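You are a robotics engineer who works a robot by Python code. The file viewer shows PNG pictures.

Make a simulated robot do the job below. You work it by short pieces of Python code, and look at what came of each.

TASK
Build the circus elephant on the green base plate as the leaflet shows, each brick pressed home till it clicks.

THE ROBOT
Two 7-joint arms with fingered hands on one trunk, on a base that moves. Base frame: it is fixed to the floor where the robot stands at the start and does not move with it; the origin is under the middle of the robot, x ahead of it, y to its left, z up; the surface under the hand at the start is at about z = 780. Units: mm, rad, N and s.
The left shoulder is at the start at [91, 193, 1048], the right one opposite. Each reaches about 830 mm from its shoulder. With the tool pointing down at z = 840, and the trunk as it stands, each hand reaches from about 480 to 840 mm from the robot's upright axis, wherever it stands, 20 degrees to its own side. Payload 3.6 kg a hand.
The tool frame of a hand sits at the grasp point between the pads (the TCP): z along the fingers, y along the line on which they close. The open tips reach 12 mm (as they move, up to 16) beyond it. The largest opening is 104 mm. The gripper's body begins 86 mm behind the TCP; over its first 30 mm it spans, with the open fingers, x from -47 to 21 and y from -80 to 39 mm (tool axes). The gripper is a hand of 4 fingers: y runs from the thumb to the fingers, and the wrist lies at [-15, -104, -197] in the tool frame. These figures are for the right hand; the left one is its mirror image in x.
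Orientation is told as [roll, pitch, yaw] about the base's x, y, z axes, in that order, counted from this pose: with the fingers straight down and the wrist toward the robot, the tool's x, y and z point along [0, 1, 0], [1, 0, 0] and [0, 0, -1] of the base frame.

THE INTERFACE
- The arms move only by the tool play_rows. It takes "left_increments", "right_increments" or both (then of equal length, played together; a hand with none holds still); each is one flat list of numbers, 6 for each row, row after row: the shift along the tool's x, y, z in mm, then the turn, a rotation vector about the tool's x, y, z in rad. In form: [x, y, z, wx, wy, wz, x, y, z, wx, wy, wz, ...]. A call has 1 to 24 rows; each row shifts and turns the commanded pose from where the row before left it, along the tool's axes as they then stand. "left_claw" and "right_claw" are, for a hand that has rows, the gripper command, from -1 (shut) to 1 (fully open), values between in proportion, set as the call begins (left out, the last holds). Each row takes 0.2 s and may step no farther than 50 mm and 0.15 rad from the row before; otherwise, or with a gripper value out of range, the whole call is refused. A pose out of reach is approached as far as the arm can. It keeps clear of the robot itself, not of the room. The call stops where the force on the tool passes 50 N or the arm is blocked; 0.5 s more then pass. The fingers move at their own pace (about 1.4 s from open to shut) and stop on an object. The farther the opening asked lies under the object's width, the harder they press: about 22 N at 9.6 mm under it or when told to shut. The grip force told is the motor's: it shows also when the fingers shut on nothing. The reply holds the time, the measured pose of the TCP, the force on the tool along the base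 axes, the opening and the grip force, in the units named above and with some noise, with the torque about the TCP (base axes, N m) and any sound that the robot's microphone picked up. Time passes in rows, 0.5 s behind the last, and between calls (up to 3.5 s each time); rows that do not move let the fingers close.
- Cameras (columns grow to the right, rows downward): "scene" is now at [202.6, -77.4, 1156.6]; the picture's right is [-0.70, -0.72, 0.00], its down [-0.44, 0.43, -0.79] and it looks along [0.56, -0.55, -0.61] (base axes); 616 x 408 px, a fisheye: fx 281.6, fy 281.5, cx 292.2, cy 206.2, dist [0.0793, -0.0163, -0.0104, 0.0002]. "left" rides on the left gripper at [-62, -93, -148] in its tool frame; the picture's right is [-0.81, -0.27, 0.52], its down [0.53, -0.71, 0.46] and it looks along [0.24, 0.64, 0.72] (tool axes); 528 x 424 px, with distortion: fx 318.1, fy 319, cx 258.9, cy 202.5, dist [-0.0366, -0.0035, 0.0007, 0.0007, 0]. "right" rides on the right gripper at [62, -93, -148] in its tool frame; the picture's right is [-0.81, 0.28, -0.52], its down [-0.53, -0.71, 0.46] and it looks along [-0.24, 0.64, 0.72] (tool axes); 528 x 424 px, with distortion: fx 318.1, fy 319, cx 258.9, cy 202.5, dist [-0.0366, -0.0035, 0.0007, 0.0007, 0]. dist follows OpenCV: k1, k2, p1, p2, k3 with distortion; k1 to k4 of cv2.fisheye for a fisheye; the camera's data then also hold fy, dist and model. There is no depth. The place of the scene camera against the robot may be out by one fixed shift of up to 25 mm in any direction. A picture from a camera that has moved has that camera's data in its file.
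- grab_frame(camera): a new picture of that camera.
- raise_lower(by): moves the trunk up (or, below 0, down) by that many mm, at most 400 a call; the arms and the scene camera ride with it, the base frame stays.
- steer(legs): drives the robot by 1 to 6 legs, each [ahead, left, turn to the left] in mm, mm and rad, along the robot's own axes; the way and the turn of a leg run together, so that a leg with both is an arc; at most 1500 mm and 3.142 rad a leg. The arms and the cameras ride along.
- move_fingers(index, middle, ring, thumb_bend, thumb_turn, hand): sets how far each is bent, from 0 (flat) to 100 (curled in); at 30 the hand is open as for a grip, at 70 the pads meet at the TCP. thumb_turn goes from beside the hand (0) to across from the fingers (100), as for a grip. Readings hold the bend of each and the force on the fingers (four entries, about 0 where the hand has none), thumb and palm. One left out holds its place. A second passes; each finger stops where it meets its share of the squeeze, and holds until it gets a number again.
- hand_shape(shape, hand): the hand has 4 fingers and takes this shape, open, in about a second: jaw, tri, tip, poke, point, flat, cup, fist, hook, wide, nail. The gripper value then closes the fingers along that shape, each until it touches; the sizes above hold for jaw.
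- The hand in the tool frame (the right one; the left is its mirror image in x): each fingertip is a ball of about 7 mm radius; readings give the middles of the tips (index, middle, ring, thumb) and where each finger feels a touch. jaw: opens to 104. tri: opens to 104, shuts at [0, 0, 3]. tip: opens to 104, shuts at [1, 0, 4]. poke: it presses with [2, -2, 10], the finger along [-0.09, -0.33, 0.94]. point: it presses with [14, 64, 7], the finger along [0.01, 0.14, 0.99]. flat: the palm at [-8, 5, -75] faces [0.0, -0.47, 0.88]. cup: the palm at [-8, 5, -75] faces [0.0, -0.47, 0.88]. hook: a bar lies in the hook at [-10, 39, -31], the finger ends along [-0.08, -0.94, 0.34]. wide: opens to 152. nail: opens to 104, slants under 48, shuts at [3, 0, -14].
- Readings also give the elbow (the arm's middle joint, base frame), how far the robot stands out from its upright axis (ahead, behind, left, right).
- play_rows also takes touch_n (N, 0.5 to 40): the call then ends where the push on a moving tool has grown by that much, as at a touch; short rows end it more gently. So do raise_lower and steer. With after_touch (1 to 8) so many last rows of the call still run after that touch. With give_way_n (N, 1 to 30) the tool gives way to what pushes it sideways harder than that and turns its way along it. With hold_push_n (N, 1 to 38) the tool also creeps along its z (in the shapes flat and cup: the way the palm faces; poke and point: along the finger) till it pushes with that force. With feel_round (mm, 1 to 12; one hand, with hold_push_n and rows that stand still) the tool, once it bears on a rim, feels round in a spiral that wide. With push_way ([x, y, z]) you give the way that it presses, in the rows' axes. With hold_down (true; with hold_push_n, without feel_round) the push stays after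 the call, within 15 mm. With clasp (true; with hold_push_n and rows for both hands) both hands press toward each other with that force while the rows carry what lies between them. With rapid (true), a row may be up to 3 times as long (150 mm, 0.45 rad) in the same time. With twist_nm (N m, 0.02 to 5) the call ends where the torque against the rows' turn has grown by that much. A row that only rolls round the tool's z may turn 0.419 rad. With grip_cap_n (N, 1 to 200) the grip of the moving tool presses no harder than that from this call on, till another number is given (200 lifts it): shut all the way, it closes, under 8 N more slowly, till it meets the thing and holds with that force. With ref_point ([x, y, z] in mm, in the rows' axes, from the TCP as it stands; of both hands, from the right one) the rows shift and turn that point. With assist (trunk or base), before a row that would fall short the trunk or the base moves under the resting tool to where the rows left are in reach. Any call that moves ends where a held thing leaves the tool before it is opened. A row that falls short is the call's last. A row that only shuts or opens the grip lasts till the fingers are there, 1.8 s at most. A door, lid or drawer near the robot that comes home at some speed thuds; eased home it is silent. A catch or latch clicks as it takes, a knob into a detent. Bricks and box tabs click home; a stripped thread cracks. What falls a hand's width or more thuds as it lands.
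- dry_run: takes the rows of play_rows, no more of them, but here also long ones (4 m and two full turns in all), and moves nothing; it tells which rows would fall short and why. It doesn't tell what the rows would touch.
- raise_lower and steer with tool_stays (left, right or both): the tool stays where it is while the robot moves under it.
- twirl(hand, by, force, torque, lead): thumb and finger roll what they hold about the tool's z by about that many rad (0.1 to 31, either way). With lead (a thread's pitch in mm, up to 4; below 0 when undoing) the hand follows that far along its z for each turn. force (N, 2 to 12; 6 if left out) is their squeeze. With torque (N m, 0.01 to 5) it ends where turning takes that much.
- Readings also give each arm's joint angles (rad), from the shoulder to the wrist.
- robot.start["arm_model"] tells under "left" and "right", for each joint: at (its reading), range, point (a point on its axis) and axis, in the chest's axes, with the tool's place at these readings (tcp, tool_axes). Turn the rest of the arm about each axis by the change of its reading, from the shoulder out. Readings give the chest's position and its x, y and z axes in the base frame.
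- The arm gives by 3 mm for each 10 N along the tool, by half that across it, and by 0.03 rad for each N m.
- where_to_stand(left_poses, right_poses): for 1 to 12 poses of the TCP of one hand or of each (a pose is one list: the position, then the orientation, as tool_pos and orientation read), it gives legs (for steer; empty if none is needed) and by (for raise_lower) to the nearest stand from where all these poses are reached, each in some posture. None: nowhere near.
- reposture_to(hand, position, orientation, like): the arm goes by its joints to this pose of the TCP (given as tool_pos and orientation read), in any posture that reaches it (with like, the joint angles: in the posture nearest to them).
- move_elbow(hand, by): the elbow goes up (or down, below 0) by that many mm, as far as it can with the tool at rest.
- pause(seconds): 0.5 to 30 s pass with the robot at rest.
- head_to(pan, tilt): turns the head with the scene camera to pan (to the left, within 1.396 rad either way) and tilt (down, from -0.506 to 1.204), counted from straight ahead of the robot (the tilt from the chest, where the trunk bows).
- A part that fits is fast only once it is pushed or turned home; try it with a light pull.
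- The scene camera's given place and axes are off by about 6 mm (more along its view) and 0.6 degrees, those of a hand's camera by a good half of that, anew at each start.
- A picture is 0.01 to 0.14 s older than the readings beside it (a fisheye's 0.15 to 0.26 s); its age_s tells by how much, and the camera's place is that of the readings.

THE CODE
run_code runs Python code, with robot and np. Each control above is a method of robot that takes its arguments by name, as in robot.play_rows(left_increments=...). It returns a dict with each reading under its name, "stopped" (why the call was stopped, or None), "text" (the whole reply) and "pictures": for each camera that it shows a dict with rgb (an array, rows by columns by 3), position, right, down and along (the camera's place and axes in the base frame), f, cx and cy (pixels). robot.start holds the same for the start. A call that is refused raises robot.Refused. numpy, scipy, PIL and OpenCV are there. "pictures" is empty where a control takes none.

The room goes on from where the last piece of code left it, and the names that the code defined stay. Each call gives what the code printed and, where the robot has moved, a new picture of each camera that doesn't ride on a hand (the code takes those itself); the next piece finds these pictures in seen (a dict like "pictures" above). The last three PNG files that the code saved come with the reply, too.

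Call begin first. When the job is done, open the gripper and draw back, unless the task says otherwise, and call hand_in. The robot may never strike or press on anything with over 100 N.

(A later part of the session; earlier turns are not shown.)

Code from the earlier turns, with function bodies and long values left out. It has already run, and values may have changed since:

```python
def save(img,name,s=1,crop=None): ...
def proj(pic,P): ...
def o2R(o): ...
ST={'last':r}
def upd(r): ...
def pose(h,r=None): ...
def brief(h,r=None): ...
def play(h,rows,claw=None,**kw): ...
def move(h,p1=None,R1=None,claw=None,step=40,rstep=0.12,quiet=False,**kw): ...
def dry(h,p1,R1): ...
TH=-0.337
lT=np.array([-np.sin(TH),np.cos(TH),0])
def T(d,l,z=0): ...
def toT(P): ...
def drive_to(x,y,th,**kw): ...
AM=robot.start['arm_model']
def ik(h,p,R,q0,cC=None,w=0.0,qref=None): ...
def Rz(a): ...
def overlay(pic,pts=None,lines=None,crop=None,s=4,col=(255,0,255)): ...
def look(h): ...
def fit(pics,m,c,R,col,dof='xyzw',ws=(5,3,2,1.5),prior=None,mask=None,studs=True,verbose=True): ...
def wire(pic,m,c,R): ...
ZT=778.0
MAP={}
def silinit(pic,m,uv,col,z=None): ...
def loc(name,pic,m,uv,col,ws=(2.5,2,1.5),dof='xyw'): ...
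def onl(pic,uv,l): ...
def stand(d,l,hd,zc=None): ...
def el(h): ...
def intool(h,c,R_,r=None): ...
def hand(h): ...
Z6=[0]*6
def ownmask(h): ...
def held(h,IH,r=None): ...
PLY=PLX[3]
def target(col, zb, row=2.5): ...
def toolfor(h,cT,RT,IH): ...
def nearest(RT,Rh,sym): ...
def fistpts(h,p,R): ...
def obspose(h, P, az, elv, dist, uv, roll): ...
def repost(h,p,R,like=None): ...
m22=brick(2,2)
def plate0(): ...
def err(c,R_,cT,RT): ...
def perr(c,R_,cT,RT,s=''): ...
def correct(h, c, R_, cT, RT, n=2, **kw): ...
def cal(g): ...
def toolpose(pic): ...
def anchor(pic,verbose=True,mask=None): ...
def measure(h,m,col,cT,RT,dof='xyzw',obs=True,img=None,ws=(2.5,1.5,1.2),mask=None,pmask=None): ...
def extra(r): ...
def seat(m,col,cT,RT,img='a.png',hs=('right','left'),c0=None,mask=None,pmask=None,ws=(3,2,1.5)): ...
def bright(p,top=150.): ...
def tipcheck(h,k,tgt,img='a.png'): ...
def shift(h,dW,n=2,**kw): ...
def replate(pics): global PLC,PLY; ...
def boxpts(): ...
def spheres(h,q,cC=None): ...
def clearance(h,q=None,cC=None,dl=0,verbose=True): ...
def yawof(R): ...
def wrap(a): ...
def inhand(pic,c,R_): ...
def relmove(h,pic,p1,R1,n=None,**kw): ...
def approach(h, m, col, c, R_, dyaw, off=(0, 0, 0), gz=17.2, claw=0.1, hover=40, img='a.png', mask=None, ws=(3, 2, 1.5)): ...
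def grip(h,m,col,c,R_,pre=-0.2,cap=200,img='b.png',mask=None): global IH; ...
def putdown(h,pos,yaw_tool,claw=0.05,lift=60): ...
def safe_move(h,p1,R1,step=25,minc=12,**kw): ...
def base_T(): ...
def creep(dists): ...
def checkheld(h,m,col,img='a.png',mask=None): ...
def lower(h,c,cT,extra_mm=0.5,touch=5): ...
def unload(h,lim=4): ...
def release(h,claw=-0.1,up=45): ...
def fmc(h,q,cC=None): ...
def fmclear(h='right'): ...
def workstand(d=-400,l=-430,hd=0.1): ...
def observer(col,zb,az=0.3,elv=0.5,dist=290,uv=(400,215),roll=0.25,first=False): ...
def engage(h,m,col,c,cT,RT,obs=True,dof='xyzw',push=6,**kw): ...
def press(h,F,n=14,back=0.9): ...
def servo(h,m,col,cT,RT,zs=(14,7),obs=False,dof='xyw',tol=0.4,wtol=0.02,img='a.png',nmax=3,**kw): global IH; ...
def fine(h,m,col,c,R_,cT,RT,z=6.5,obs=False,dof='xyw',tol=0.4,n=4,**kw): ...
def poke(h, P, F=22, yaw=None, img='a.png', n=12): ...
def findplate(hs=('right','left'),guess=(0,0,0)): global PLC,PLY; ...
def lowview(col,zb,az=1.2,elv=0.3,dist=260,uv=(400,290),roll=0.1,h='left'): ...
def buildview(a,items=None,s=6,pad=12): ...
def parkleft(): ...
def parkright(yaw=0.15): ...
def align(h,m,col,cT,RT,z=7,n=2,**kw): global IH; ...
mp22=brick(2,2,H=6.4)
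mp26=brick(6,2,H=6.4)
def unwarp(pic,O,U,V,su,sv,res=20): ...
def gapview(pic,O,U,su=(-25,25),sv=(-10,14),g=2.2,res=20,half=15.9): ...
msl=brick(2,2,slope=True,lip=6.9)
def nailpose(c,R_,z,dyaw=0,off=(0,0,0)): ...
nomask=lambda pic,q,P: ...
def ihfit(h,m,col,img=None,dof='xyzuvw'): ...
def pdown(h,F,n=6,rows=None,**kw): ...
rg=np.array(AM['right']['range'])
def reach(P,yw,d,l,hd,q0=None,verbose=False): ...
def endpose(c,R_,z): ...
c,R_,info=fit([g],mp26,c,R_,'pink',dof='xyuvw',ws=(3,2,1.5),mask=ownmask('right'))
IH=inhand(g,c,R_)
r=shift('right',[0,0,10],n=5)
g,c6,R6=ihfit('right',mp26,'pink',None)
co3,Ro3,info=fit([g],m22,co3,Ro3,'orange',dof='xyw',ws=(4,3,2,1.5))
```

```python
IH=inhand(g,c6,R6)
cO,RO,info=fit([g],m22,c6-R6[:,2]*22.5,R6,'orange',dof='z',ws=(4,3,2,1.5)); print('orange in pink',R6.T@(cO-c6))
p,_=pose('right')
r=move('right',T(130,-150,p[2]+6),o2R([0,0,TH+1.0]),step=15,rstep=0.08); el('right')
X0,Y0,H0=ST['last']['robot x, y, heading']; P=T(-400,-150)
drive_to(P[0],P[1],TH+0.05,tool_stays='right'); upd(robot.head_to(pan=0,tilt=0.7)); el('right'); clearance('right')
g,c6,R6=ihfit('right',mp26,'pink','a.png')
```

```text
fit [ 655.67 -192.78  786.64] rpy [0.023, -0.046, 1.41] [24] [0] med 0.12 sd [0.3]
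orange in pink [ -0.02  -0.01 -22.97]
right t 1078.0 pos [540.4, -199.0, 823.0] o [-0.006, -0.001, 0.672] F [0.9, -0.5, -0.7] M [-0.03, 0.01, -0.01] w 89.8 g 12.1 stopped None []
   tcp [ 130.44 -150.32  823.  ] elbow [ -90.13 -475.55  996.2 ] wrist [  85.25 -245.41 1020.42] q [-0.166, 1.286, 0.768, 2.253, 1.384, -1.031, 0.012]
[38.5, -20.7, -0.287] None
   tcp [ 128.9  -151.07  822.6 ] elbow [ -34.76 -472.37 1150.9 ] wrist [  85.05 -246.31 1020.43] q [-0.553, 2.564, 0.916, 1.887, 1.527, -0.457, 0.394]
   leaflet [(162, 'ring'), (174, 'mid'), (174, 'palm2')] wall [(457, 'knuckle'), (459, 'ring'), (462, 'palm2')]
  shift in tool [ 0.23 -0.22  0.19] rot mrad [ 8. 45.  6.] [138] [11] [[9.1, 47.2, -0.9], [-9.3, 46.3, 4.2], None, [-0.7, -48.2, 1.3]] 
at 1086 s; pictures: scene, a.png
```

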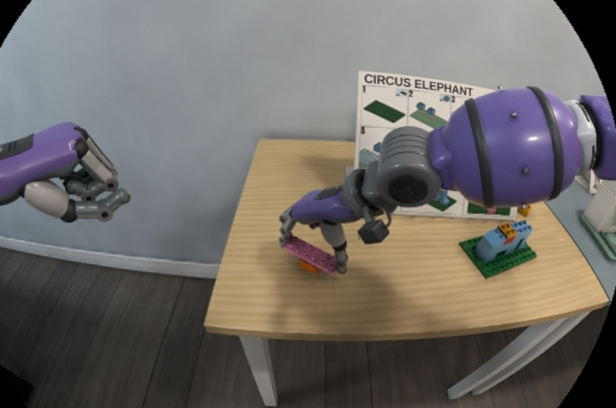

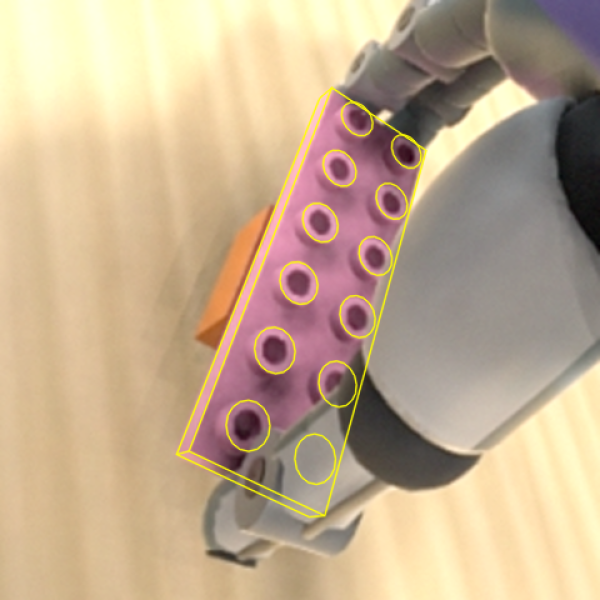

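```python
IH=inhand(g,c6,R6)
OinP=np.array([0,0,-23.0])
def plan(rho,psi,lrho,lpsi,P0=T(135,-150),gap=1.5,verbose=True):
    Rt=o2R([rho,0,TH+psi]); Rp=Rt@IH[1]
    V=m22['V']+OinP; zlow=(V@Rp.T)[:,2].min()
    cp=np.r_[P0[:2],778.7+gap-zlow]; pr=cp-Rt@IH[0]
    n=Rp[:,1] if Rp[:,1]@lT>0 else -Rp[:,1]
    C=cp+Rp@(OinP+[0,0,5])+n*15.9
    Rl=o2R([lrho,0,TH+lpsi]); tip=np.array([-1.9,1.0,3.0]); pl=C+n*7-Rl@tip
    qr,er=ik('right',pr,Rt,np.array(ST['last']['right_joint angles']),w=0.5,qref=rg.mean(1))
    rgl=np.array(AM['left']['range']); ql,e2=ik('left',pl,Rl,np.array(ST['last']['left_joint angles']),w=0.5,qref=rgl.mean(1))
    sr=spheres('right',qr); sl=[s for s in spheres('left',ql) if s[0] not in('idx','mid','tht')]
    dd=sorted((round(float(np.linalg.norm(a[1]-b[1])-a[2]-b[2])),a[0],b[0]) for a in sr for b in sl)
    if verbose: print(rho,psi,lrho,lpsi,'err',round(er,1),round(e2,1),qr.round(2).tolist(),ql.round(2).tolist(),dd[:3],'C z',round(C[2]-778.7,1),'low',[(s[0],round(s[1][2]-s[2]-778.7)) for s in sorted(sr+sl,key=lambda s:s[1][2]-s[2])[:2]])
    return pr,Rt,pl,Rl,C,n,ql
for a in [(0.45,0.2,-0.4,-0.3),(0.5,0.3,-0.45,-0.4),(0.5,0.3,-0.3,-0.7),(0.5,0.4,-0.5,-0.2)]: plan(*a)
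print(np.array(AM['left']['range']).round(2).tolist())
```

```text
0.45 0.2 -0.4 -0.3 err 0.0 0.0 [-0.61, 2.46, 0.89, 2.02, 0.8, -0.52, 1.86] [1.35, 0.51, -0.75, 1.93, 0.86, -1.31, 0.74] [(11, 'idx', 'knuckle'), (28, 'knuckle', 'knuckle'), (29, 'mid', 'knuckle')] C z 22.0 low [('elbow', 14), ('tht', 29)]
0.5 0.3 -0.45 -0.4 err 0.0 0.0 [-0.61, 2.44, 0.86, 1.97, 0.92, -0.35, 1.67] [1.4, 0.56, -0.8, 1.88, 1.02, -1.21, 0.64] [(7, 'idx', 'knuckle'), (23, 'knuckle', 'knuckle'), (24, 'mid', 'knuckle')] C z 23.3 low [('elbow', 28), ('tht', 29)]
0.5 0.3 -0.3 -0.7 err 0.0 0.0 [-0.61, 2.44, 0.86, 1.97, 0.92, -0.35, 1.67] [1.41, 0.44, -0.7, 1.78, 1.08, -1.39, 0.23] [(-3, 'idx', 'knuckle'), (3, 'knuckle', 'knuckle'), (13, 'mid', 'knuckle')] C z 23.3 low [('elbow', 20), ('tht', 29)]
0.5 0.4 -0.5 -0.2 err 0.0 0.0 [-0.54, 2.5, 0.76, 1.91, 1.16, -0.2, 1.42] [1.35, 0.58, -0.8, 1.99, 0.85, -1.21, 0.92] [(11, 'idx', 'knuckle'), (29, 'mid', 'knuckle'), (30, 'knuckle', 'knuckle')] C z 23.3 low [('elbow', 20), ('tht', 29)]
[[-1.15, 2.97], [-0.4, 2.57], [-2.57, 2.57], [0.03, 2.51], [-2.86, 2.86], [-2.01, 2.01], [-3.0, 3.0]]
at 1086 s; pictures: none, as the robot has not moved
```

```python
pr,Rr,pl,Rl,C,nn,ql=plan(0.5,0.35,-0.45,-0.3)
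play('right',[Z6]*2,claw=-1,grip_cap_n=16)
r=move('right',pr+[0,0,14],Rr,step=10,rstep=0.07); el('right'); clearance('right')
upd(robot.hand_shape(shape='poke',hand='left'))
_=dry('left',pl+70*lT+[0,0,70],Rl)
g,c6,R6=ihfit('right',mp26,'pink','a.png')
```

```text
0.5 0.35 -0.45 -0.3 err 0.0 0.0 [-0.58, 2.46, 0.82, 1.94, 1.02, -0.28, 1.56] [1.32, 0.51, -0.71, 1.94, 0.89, -1.29, 0.73] [(9, 'idx', 'knuckle'), (26, 'knuckle', 'knuckle'), (26, 'mid', 'knuckle')] C z 23.3 low [('elbow', 8), ('tht', 29)]
right t 1089.5 pos [545.8, -205.2, 831.2] o [0.502, 0.001, 0.007] F [0.1, -0.4, 0.3] M [0.03, 0.0, -0.02] w 89.9 g 16.3 stopped None []
   tcp [ 137.59 -154.39  831.2 ] elbow [ -59.16 -529.76 1087.2 ] wrist [  75.93 -290.15  996.85] q [-0.768, 2.34, 1.134, 1.953, 1.197, -0.499, 1.267]
   leaflet [(130, 'knuckle'), (134, 'ring'), (142, 'palm2')] wall [(432, 'knuckle'), (445, 'palm2'), (451, 'ring')]
every row is in reach
left fingertips at the last pose, as now bent (base frame): [[566.0, -105.0, 876.0], [583.0, -79.0, 914.0], [589.0, -63.0, 912.0], [571.0, -101.0, 918.0]]
  shift in tool [ 0.32 -0.15  0.35] rot mrad [ -8. -17.  -1.] [145] [11] [[9.2, 46.7, -1.1], [-8.8, 47.9, 3.3], None, [0.5, -49.1, 1.1]]
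at 1092 s; pictures: scene, a.png
```

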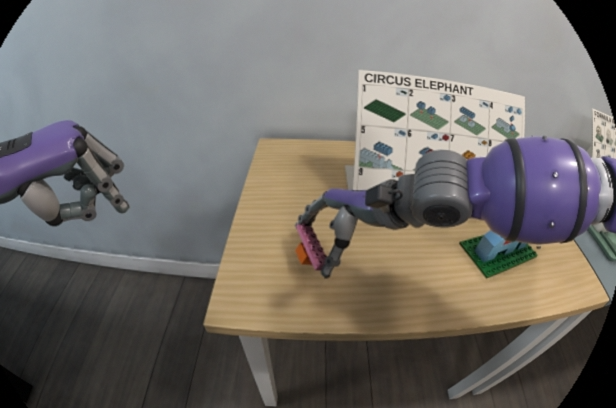

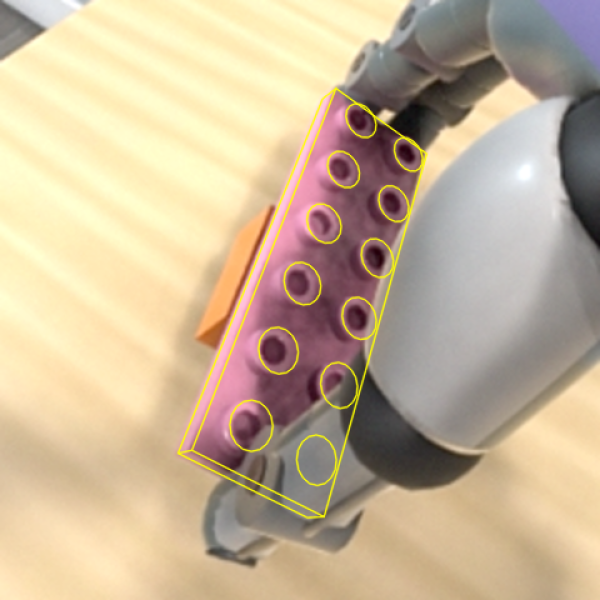

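```python
r=move('left',pl+130*lT+[0,0,130],Rl,step=30); el('left')
r=move('left',pl+50*lT+[0,0,45],Rl,step=20); el('left')
g,c6,R6=ihfit('right',mp26,'pink',None)
V=c6+(m22['V']+OinP)@R6.T; print('lowest',V[:,2].min()-778.7)
shift('right',[0,0,-(V[:,2].min()-778.7-2.5)],n=4,touch_n=1.6); brief('right')
g,c6,R6=ihfit('right',mp26,'pink',None); V=c6+(m22['V']+OinP)@R6.T; print('lowest',V[:,2].min()-778.7)
gl=look('left')
save(np.hstack([overlay(p,None,wire(p,mp26,c6,R6)+wire(p,m22,c6+R6@OinP,R6),(0,0,528,424),2,col=(255,255,0)) for p in (gl,g)]),'a.png')
```

```text
left t 1093.5 pos [586.7, -45.2, 937.7] o [-0.454, 0.003, -0.641] F [-0.3, 0.1, 0.0] M [0.0, 0.01, 0.02] w 0.0 g 0.0 stopped None []
   tcp [123.28  10.13 937.7 ] elbow [-152.93  301.91  986.1 ] wrist [  53.66  137.59 1108.87] q [1.723, 0.969, -0.801, 1.934, 1.484, -1.244, 0.644]
left t 1095.1 pos [567.6, -122.4, 851.1] o [-0.451, 0.0, -0.633] F [-0.1, -0.3, 0.5] M [-0.01, 0.04, -0.01] w 0.0 g 0.1 stopped None []
   tcp [130.78 -69.04 851.1 ] elbow [-127.2   265.37  943.1 ] wrist [  58.5    57.08 1021.75] q [1.593, 0.792, -0.934, 1.967, 1.166, -1.127, 0.806]
  shift in tool [ 0.4  -0.5  -0.18] rot mrad [ -1. -37.   3.] [139] [11] [[8.9, 47.0, -2.1], [-8.4, 47.1, 4.2], None, [0.5, -49.5, 1.4]] 
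lowest 17.16091460403561
right t 1096.8 pos [545.1, -203.7, 817.9] o [0.503, 0.0, 0.008] F [0.7, -0.5, -0.9] M [-0.03, 0.02, 0.02] w 89.9 g 15.9 stopped None []
  shift in tool [ 0.48 -0.64 -0.37] rot mrad [  2. -36.   4.] [139] [11] [[9.4, 47.4, -1.2], [-9.2, 46.7, 4.1], None, [1.3, -49.1, 0.5]] 
lowest 2.6973072077535107
at 1098 s; pictures: scene
```

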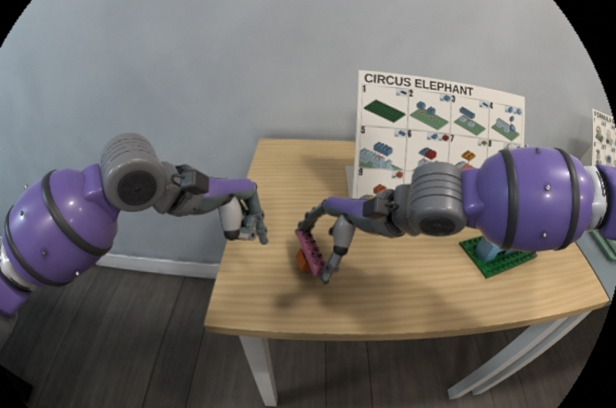

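```python
IH=inhand(g,c6,R6)
nn=R6[:,1] if R6[:,1]@lT>0 else -R6[:,1]
C=c6+R6@(OinP+[0,0,5.5])+nn*15.9; tipL=np.array([-1.9,1.0,3.0])
r=move('left',C+nn*18-Rl@tipL,Rl,step=10,touch_n=2); el('left'); hand('left')
gl=look('left'); g=look('right')
p_,Rt=pose('left'); tw=p_+Rt@np.array(ST['last']['left_fingertips'][0]); print('tip-C',R6.T@(tw-C))
def mark(p):
    L=wire(p,mp26,c6,R6)+wire(p,m22,c6+R6@OinP,R6)+[proj(p,np.array([tw,C]))]
    q=proj(p,C[None])[0].astype(int); q=np.clip(q,100,[428,324])
    return overlay(bright(p),None,L,(q[0]-100,q[1]-100,q[0]+100,q[1]+100),3,col=(255,255,0))
save(np.hstack([mark(gl),mark(g)]),'a.png')
```

```text
left t 1100.4 pos [543.1, -159.8, 815.1] o [-0.446, -0.002, -0.634] F [0.0, 0.4, 0.2] M [0.03, 0.05, 0.0] w 0.0 g 0.2 stopped None []
   tcp [ 120.03 -112.44  815.1 ] elbow [-118.35  238.9   919.3 ] wrist [ 48.95  13.92 986.29] q [1.541, 0.702, -1.014, 1.979, 0.995, -1.094, 0.908]
   w 0.0 g 0.2 tips [[-2.5, 0.7, 3.0], [10.1, -3.7, -46.9], [24.8, -7.2, -54.5], [-6.2, -3.1, -40.5]] ff [0.0, 0.0, 0.1, 0.0, 0.1, 0.1] F [0.0, 0.4, 0.2] None
tip-C [-3.26 18.82  1.96]
at 1101 s; pictures: scene, a.png
```

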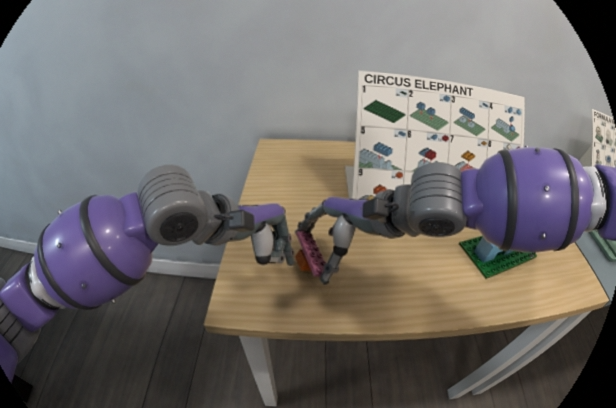

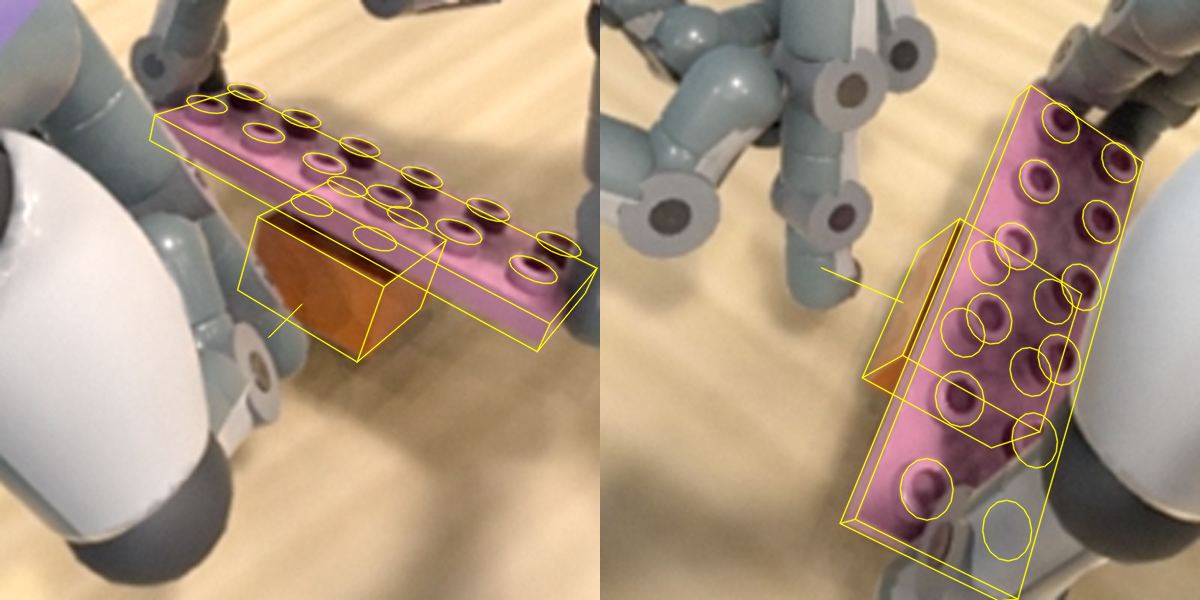

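```python
shift('left',R6@np.array([3.0,0,-1.0])-nn*6,n=3,touch_n=2)
r=shift('left',-nn*8.5-R6[:,2]*2,n=14,touch_n=2.5); brief('left'); print(extra(r),r.get('left_touch'))
gl=look('left'); g=look('right')
p_,Rt=pose('left'); tw=p_+Rt@np.array(ST['last']['left_fingertips'][0]); print('tip-C',R6.T@(tw-C))
save(np.hstack([mark(gl),mark(g)]),'a.png')
```

```text
left t 1105.5 pos [547.2, -169.8, 806.7] o [-0.446, -0.004, -0.634] F [0.3, 0.0, -0.4] M [-0.01, 0.02, 0.02] w 0.0 g 0.0 stopped None []
{'stopped': None, 'stops so far': 2} None
tip-C [-1.09  6.32 -2.15]
at 1107 s; pictures: scene, a.png
```

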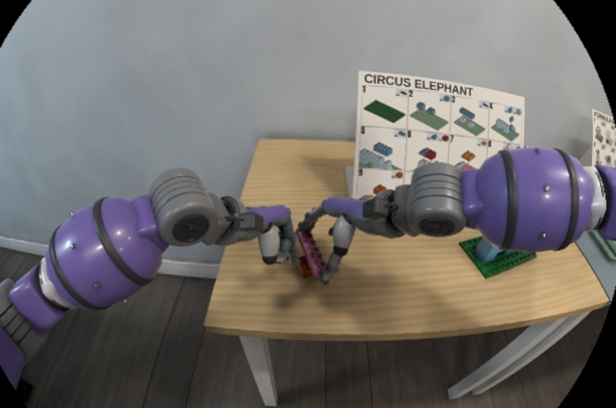

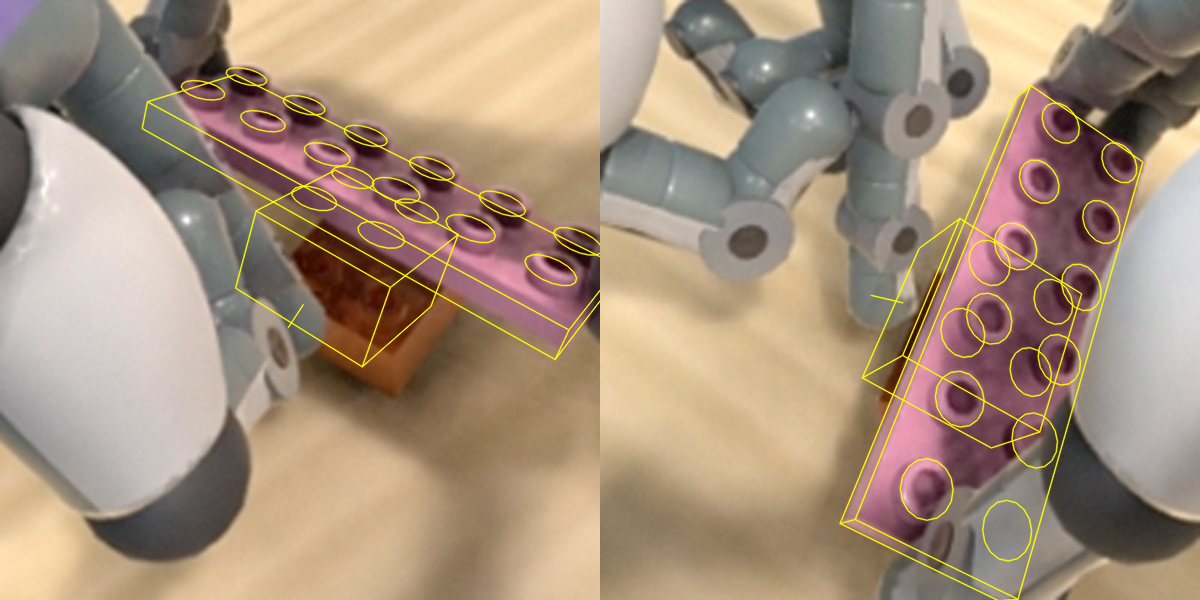

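```python
shift('left',nn*20+[0,0,10],n=3); move('left',pl+130*lT+[0,0,130],Rl,step=30,quiet=True)
upd(robot.hand_shape(shape='fist',hand='left'))
shift('right',[0,0,40],n=4)
p,_=pose('right'); r=move('right',p+[0,0,25]-35*lT,o2R([0,0,TH+0.4]),step=12,rstep=0.08)
g,c6,R6=ihfit('right',mp26,'pink',None); IH=inhand(g,c6,R6)
co,Ro,info=fit([g],m22,T(135,-150,ZT),Rz(TH+0.35),'orange',dof='xyw',ws=(14,9,5,3,2,1.5),mask=ownmask('right')); print(toT(co),yawof(Ro)-TH)
save(overlay(bright(g),None,wire(g,mp26,c6,R6)+wire(g,m22,co,Ro),(60,130,400,400),3,col=(255,255,0)),'a.png')
```

```text
right t 1114.0 pos [534.0, -237.8, 881.5] o [-0.003, 0.003, 0.068] F [1.0, 0.7, 0.1] M [-0.01, 0.04, 0.0] w 90.0 g 15.7 stopped None []
  shift in tool [-0.22  0.27  0.59] rot mrad [-5.  2.  3.] [165] [11] [[9.1, 47.0, 0.2], [-9.0, 46.0, 3.3], None, [0.6, -49.1, 1.8]] 
fit [ 540.88 -195.56  778.  ] rpy [0.0, 0.0, -0.011] [104] [4] med 0.14 sd [0.1  0.08 0.15]
[ 129.76 -146.92  778.  ] 0.32600313314724316
at 1114 s; pictures: scene, a.png
```

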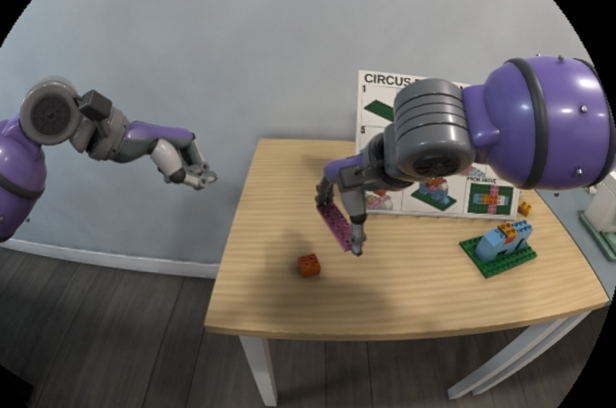

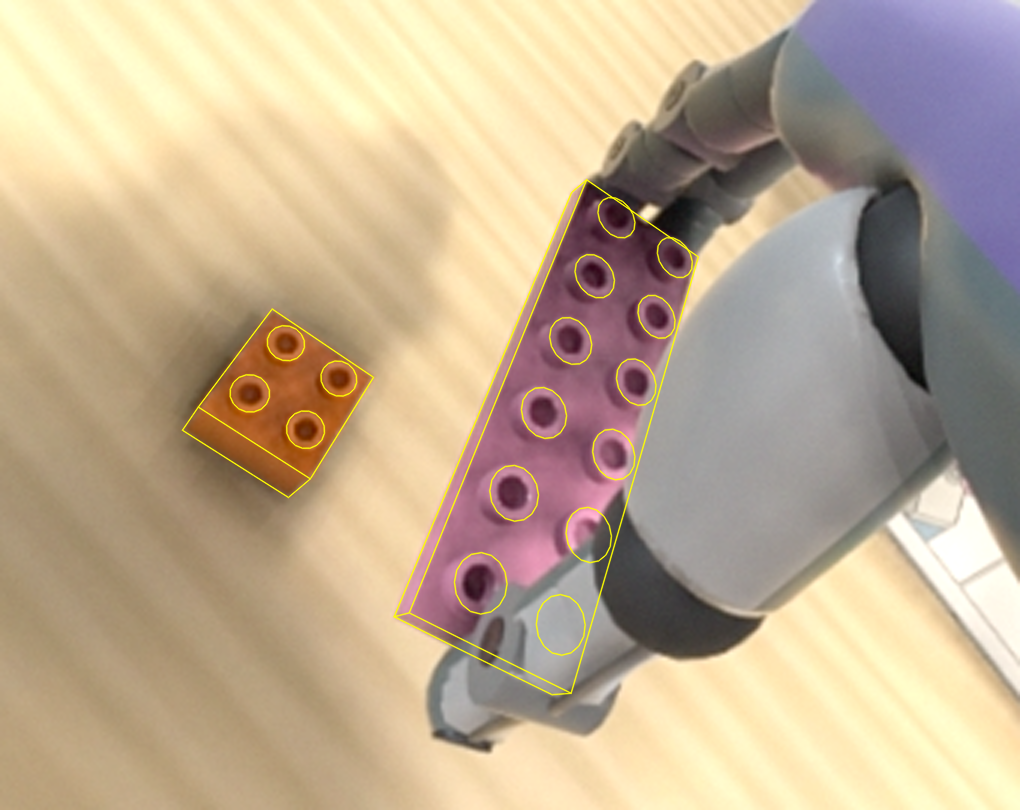

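```python
MAP['orange']=(co,yawof(Ro))
parkleft(); parkright(); workstand(l=-435); hand('right'); g,c6,R6=ihfit('right',mp26,'pink'); IH=inhand(g,c6,R6)
cT=target(5.5,57.6); ch,Rh=held('right',IH); RT=nearest(Rz(PLY+np.pi/2),Rh,2); X=Rz(PLY)[:,0]; Y=Rz(PLY)[:,1]
p,Rt=toolfor('right',cT+[0,0,28]+4*X,RT,IH)
r=move('right',p,Rt,step=20); el('right'); clearance('right')
observer(5.5,64,first=True)
c,R_=measure('right',mp26,'pink',cT,RT,dof='xyzuvw',img='a.png',ws=(4,3,2,1.5,1.2),mask=nomask)
```

```text
tcp [ 18.01  63.21 997.8 ] elbow [-353.32  355.79 1101.4 ] wrist [-108.97  201.01 1120.53] q [1.447, 1.761, -0.644, 2.412, 2.002, -0.464, -0.312]
   tcp [  95.58 -323.92  917.4 ] elbow [-159.58 -601.82 1143.5 ] wrist [  -3.8  -359.01 1115.2 ] q [-0.258, 2.016, 0.983, 2.278, 1.262, -1.068, 1.082]
[-51.3, -290.8, -0.241] None
   w 90.1 g 15.6 tips [[9.3, 50.4, 3.0], [-8.5, 52.4, 3.6], [-25.5, -3.7, -66.0], [-0.2, -52.8, 2.0]] ff [8.6, 7.0, 0.0, 0.1, 15.6, 0.0] F [0.4, 0.6, -0.5] None
  shift in tool [-0.55  0.18  0.02] rot mrad [ -5.   7. -13.] [162] [11] [[9.2, 47.0, 0.2], [-9.1, 47.0, 4.3], None, [0.5, -49.3, 0.8]] 
right t 1125.7 pos [445.8, -605.0, 882.0] o [-0.039, 0.044, -0.087] F [0.2, 0.7, -0.9] M [0.05, -0.01, 0.0] w 90.1 g 16.4 stopped None []
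   tcp [ 175.41 -564.77  882.  ] elbow [ -80.77 -825.54 1153.5 ] wrist [  86.33 -595.13 1083.31] q [-0.405, 2.246, 0.951, 1.977, 1.272, -0.941, 1.026]
   leaflet [(102, 'mid'), (106, 'idx'), (110, 'knuckle')] wall [(399, 'knuckle'), (413, 'mid'), (416, 'palm2')]
left t 1126.8 pos [413.2, -260.3, 1000.0] o [0.13, -0.601, -1.364] F [0.4, -0.2, 0.4] M [-0.04, 0.0, 0.0] w 0.0 g 0.1 stopped None []
   tcp [  30.67 -250.24 1000.  ] elbow [-307.23   83.62 1043.4 ] wrist [ -80.94  -84.81 1103.49] q [1.44, 1.47, -0.616, 2.332, 1.998, -0.552, -0.45]
   tcp [ 186.16 -440.31  924.2 ] elbow [-97.88 -64.81 927.4 ] wrist [  73.35 -276.62 1027.59] q [1.637, 0.541, -0.962, 1.857, 1.063, -0.714, -0.003]
  plate in right [ 0.27  0.48 -0.34] [-0.8 -2.1 -0.6] [175] [20] med 0.10
  plate in left [-0.09  0.12 -1.44] [-2.3 -5.6 -1.1] [199] [29] med 0.12
  ERR prior [ 3.44  0.04 30.61] rot mrad [-3. -2. -0.]
  ERR 6dof  [ 2.67 -0.76 32.27] rot mrad [-20.   1. -11.]
  ERR fit   [151, 144] [11, 9] 0.16 [ 2.67 -0.76 32.27] rot mrad [-20.   1. -11.]
at 1130 s; pictures: scene, a.png
```

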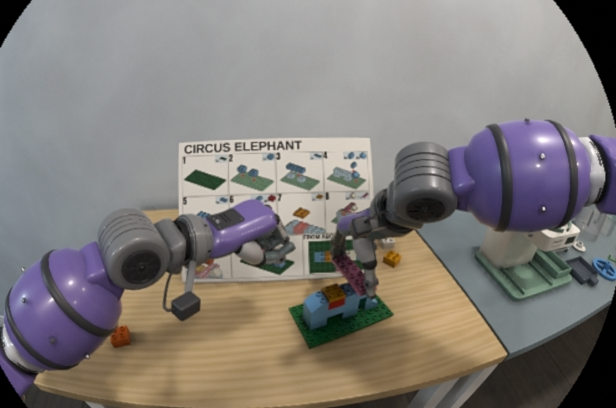

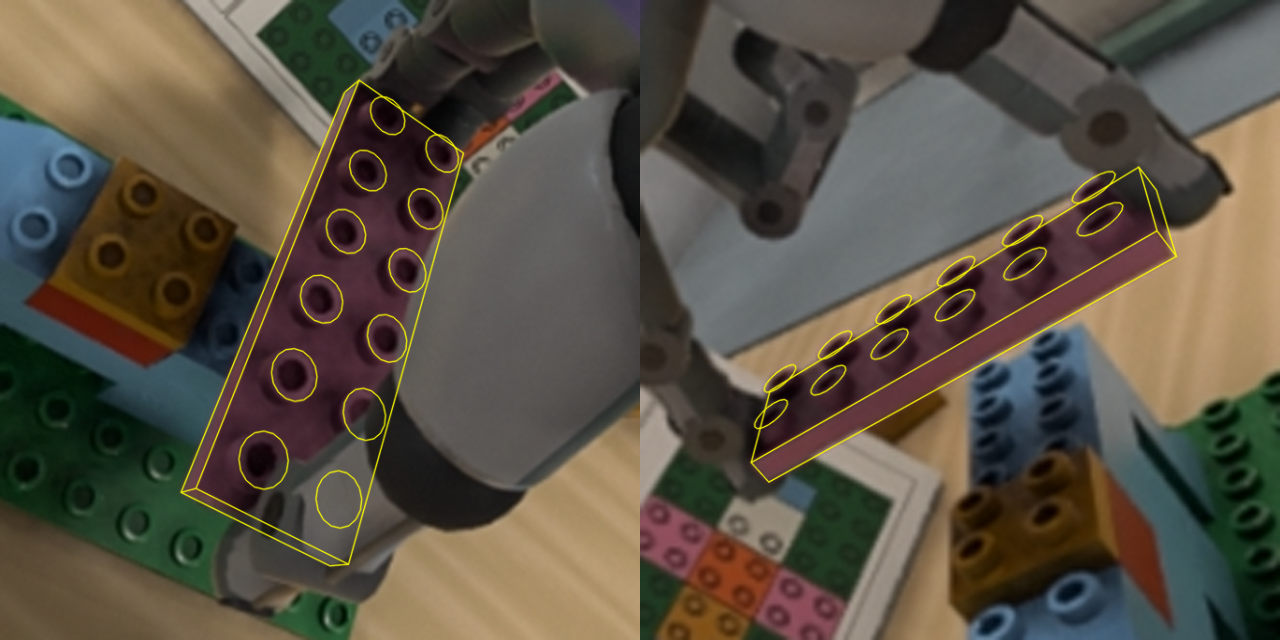

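```python
IH=inhand(ST['pics'][0],c,R_)
r=correct('right',c,R_,cT+1.3*X+[0,0,12],RT,n=4,touch_n=3); print(r['stopped'])
c,R_=measure('right',mp26,'pink',cT,RT,dof='xyzuvw',img='a.png',ws=(3,2,1.5,1.2),mask=nomask)
```

```text
None
  plate in right [ 0.76  0.82 -0.43] [-1.9 -2.9 -1. ] [214] [20] med 0.11
  plate in left [-0.08  0.09 -1.51] [-2.  -5.9 -0.4] [209] [29] med 0.12
  ERR prior [ 1.18 -0.86 10.31] rot mrad [-2.  4. -2.]
  ERR 6dof  [ 1.26 -0.81 10.03] rot mrad [ 1.  3. -1.]
  ERR fit   [127, 119] [11, 10] 0.15 [ 1.26 -0.81 10.03] rot mrad [ 1.  3. -1.]
at 1131 s; pictures: scene, a.png
```

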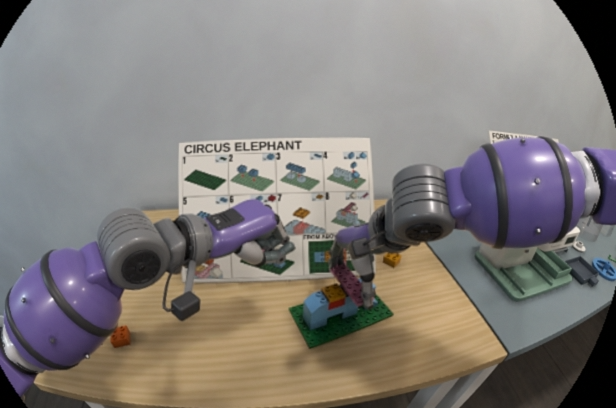

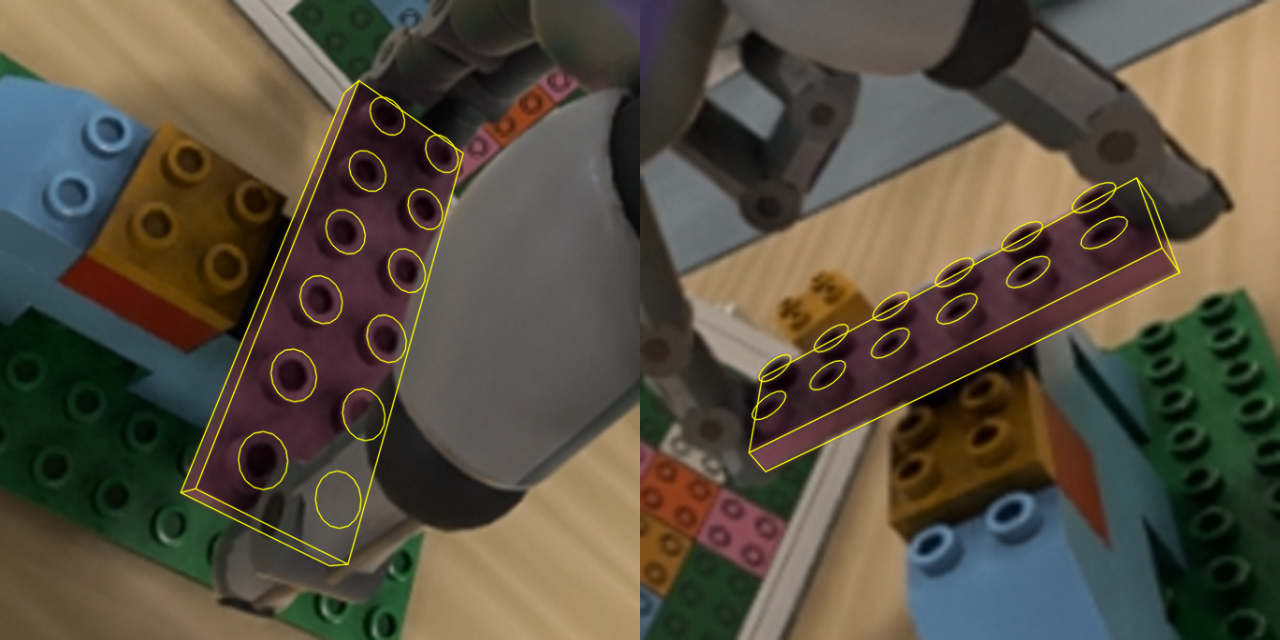

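```python
def bias(m,col,cl,zb,yw=0,dof='xyz'):
    t=target(cl,zb); c2,R2,info=fit(ST['pics'],m,t,Rz(PLY+yw),col,dof=dof,ws=(2,1.5,1.2),verbose=False); print('  bias',col,Rz(PLY).T@(c2-t),info['ne'],info['ns'],round(info['med'],2)); return c2-t
bias(mp22,'yellow',3.5,57.6); bias(msl,'blue',1.5,38.4,np.pi)
IH=inhand(ST['pics'][0],c,R_)
shift('right',-0.4*X+0.8*Y+[0,0,-4.3],n=4,touch_n=2.5); brief('right')
c,R_=measure('right',mp26,'pink',cT,RT,dof='xyzuvw',img='a.png',ws=(3,2,1.5,1.2),mask=nomask)
bias(mp22,'yellow',3.5,57.6); _=bias(msl,'blue',1.5,38.4,np.pi)
```

```text
bias yellow [0.01 0.49 0.39] [62, 60] [4, 3] 0.12
  bias blue [-0.02  0.31  0.55] [80, 80] [2, 2] 0.13
right t 1132.5 pos [447.4, -603.7, 856.1] o [-0.039, 0.023, -0.078] F [-0.5, -0.5, -0.8] M [0.01, -0.01, -0.01] w 90.1 g 15.8 stopped None []
  plate in right [ 0.46  0.52 -0.36] [-2.4 -4.1 -0.7] [221] [20] med 0.11
  plate in left [-0.1   0.09 -1.46] [-2.1 -5.3 -0.8] [200] [29] med 0.12
  ERR prior [1.22 0.11 6.16] rot mrad [ 0.  3. -2.]
  ERR 6dof  [1.26 0.18 6.02] rot mrad [ 1.  1. -2.]
  ERR fit   [139, 110] [11, 12] 0.16 [1.26 0.18 6.02] rot mrad [ 1.  1. -2.]
  bias yellow [0.06 0.52 0.32] [64, 61] [4, 4] 0.16
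  bias blue [-0.01  0.31  0.56] [85, 80] [2, 2] 0.14
at 1133 s; pictures: scene, a.png
```

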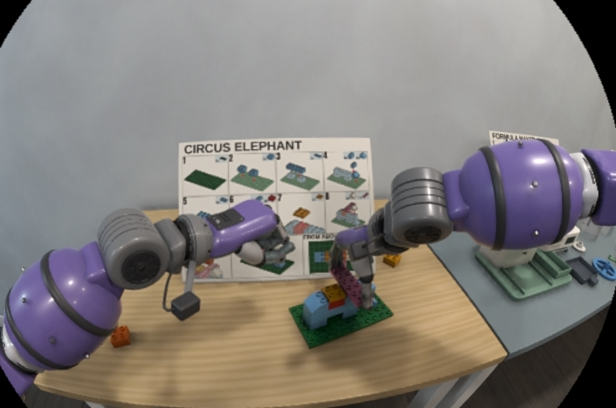

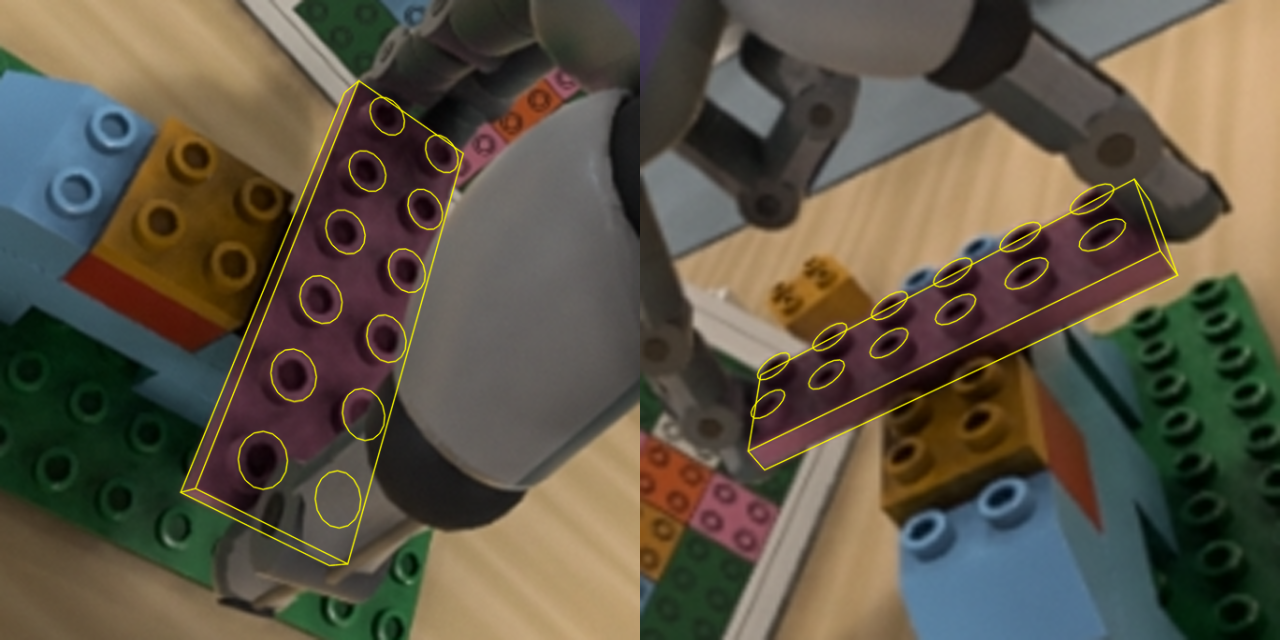

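```python
B=np.array([0.0,0.4,0.4]); IH=inhand(ST['pics'][0],c,R_)
for i in range(3):
    e,w=err(c,R_,cT,RT); e=e-B
    if np.abs(e[:2]).max()<0.35: break
    shift('right',Rz(PLY)@np.array([-e[0]*0.9,-e[1]*0.9,-0.1]),n=2,touch_n=2.5)
    c,R_=measure('right',mp26,'pink',cT,RT,dof='xyzuvw',img='a.png',ws=(2,1.5,1.2),mask=nomask)
```

```text
plate in right [ 0.98  0.34 -0.66] [-2.7 -4.  -1.1] [230] [20] med 0.10
  plate in left [ 0.07  0.46 -1.47] [-2.5 -6.4 -1.4] [220] [29] med 0.13
  ERR prior [0.26 0.64 6.02] rot mrad [ 1.  1. -1.]
  ERR 6dof  [-0.05  0.59  6.07] rot mrad [ 3. -0. -7.]
  ERR fit   [134, 109] [11, 11] 0.18 [-0.05  0.59  6.07] rot mrad [ 3. -0. -7.]
at 1134 s; pictures: scene, a.png
```

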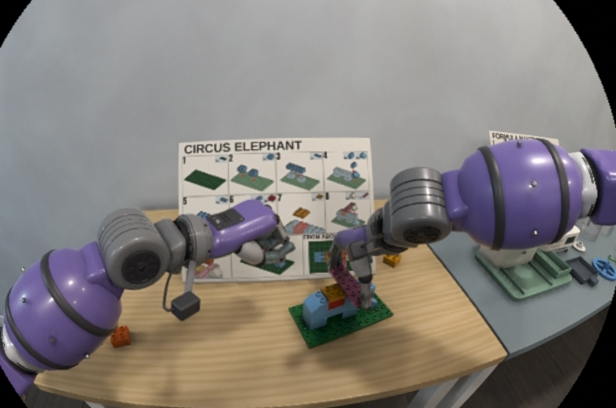

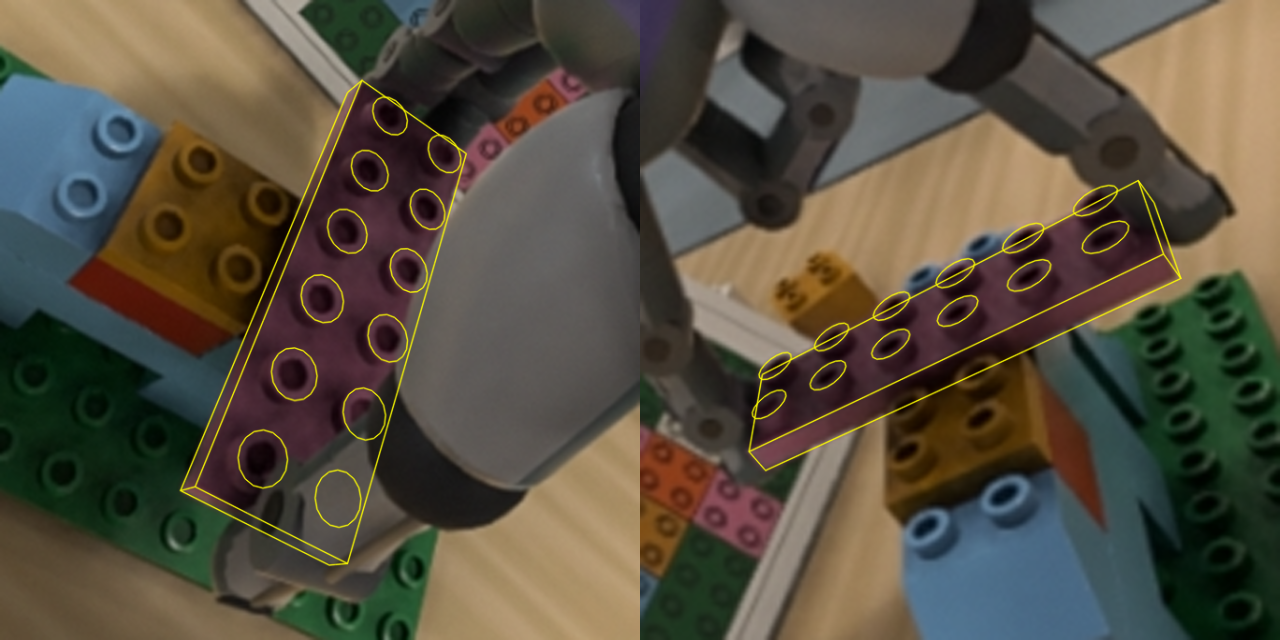

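```python
IH=inhand(ST['pics'][0],c,R_)
r=shift('right',[0,0,-5.5],n=9,touch_n=4); brief('right')
r=pdown('right',6.5); brief('right'); print(extra(r),r.get('right_touch'))
c,R_=measure('right',mp26,'pink',cT,RT,dof='xyzuvw',img='a.png',ws=(3,2,1.5,1.2),mask=nomask)
```

```text
right t 1136.7 pos [449.8, -603.1, 853.1] o [-0.039, 0.023, -0.078] F [0.8, -0.3, 1.7] M [0.01, 0.01, 0.0] w 90.1 g 16.1 stopped stopped in row 9 (right hand): the force on the tool changed by as much as was asked; the commanded pose now lies on the row's line, as far along as the tool got []
right t 1138.1 pos [449.2, -601.9, 852.4] o [-0.038, 0.021, -0.078] F [-2.3, -0.6, 6.0] M [0.01, 0.03, 0.02] w 90.0 g 16.1 stopped None []
{'stopped': None, 'stops so far': 2} [[9.3, 46.6, -1.4], [-9.2, 47.4, 3.2], None, [-0.4, -48.7, 0.2]]
  plate in right [ 1.52  0.48 -0.43] [-1.7 -2.  -3.3] [218] [20] med 0.10
  plate in left [ 0.8   0.64 -0.76] [-2.7 -7.5 -3.5] [225] [30] med 0.13
  ERR prior [-0.33  0.34  2.11] rot mrad [ 6. -1. -6.]
  ERR 6dof  [0.11 0.5  3.22] rot mrad [ 5. 14.  1.]
  ERR fit   [126, 113] [11, 10] 0.16 [0.11 0.5  3.22] rot mrad [ 5. 14.  1.]
at 1139 s; pictures: scene, a.png
```

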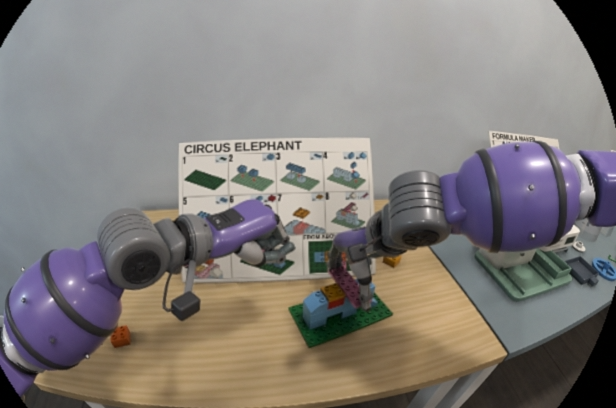

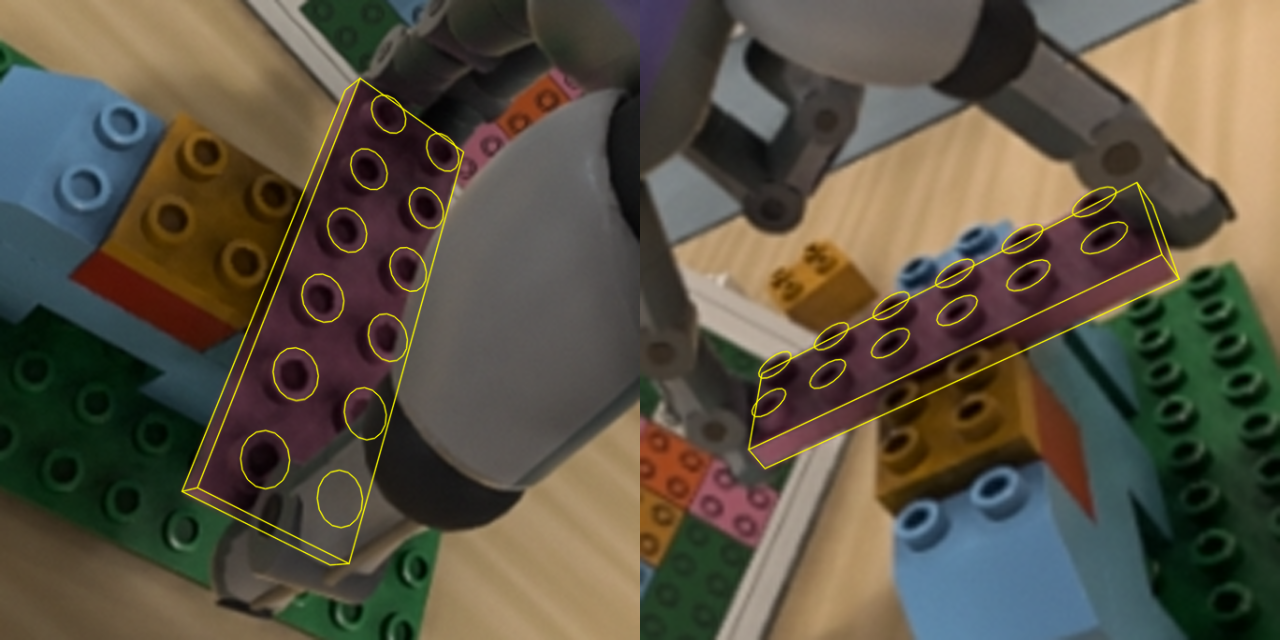

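```python
play('right',[Z6]*2,claw=-1,grip_cap_n=200)
r=pdown('right',13,n=8); brief('right'); print(extra(r),r.get('right_touch')); hand('right')
c,R_=measure('right',mp26,'pink',cT,RT,dof='xyzuvw',img='a.png',ws=(3,2,1.5,1.2),mask=nomask); print(inhand(ST['pics'][0],c,R_)[0],IH[0])
```

```text
right t 1141.1 pos [448.5, -601.6, 849.0] o [-0.037, 0.019, -0.076] F [-1.2, -0.5, 12.9] M [0.07, 0.1, 0.0] w 89.1 g 22.2 stopped None []
{'stopped': None, 'stops so far': 2} [[8.8, 47.0, -3.6], [-8.9, 46.6, -1.5], None, [0.2, -48.0, -0.4]]
   w 89.1 g 22.2 tips [[8.1, 50.9, 4.5], [-8.6, 48.8, 4.2], [-25.5, -3.7, -66.0], [-0.2, -52.6, 2.9]] ff [12.0, 7.7, 0.0, 0.0, 22.5, 0.0] F [-1.2, -0.5, 12.9] None
  plate in right [ 1.61 -0.11 -0.11] [-1.4 -4.4 -3.6] [210] [20] med 0.10
  plate in left [ 0.33 -0.25 -0.56] [-2.3 -5.9 -2.9] [212] [29] med 0.14
  ERR prior [-0.63  0.07 -1.75] rot mrad [ 6.  0. -4.]
  ERR 6dof  [-0.99  0.29  0.59] rot mrad [27. 52. -7.]
  ERR fit   [43, 93] [6, 6] 0.18 [-0.99  0.29  0.59] rot mrad [27. 52. -7.]
[ 0.28 -0.52  5.46] [-0.01 -0.69  7.82]
at 1142 s; pictures: scene, a.png
```

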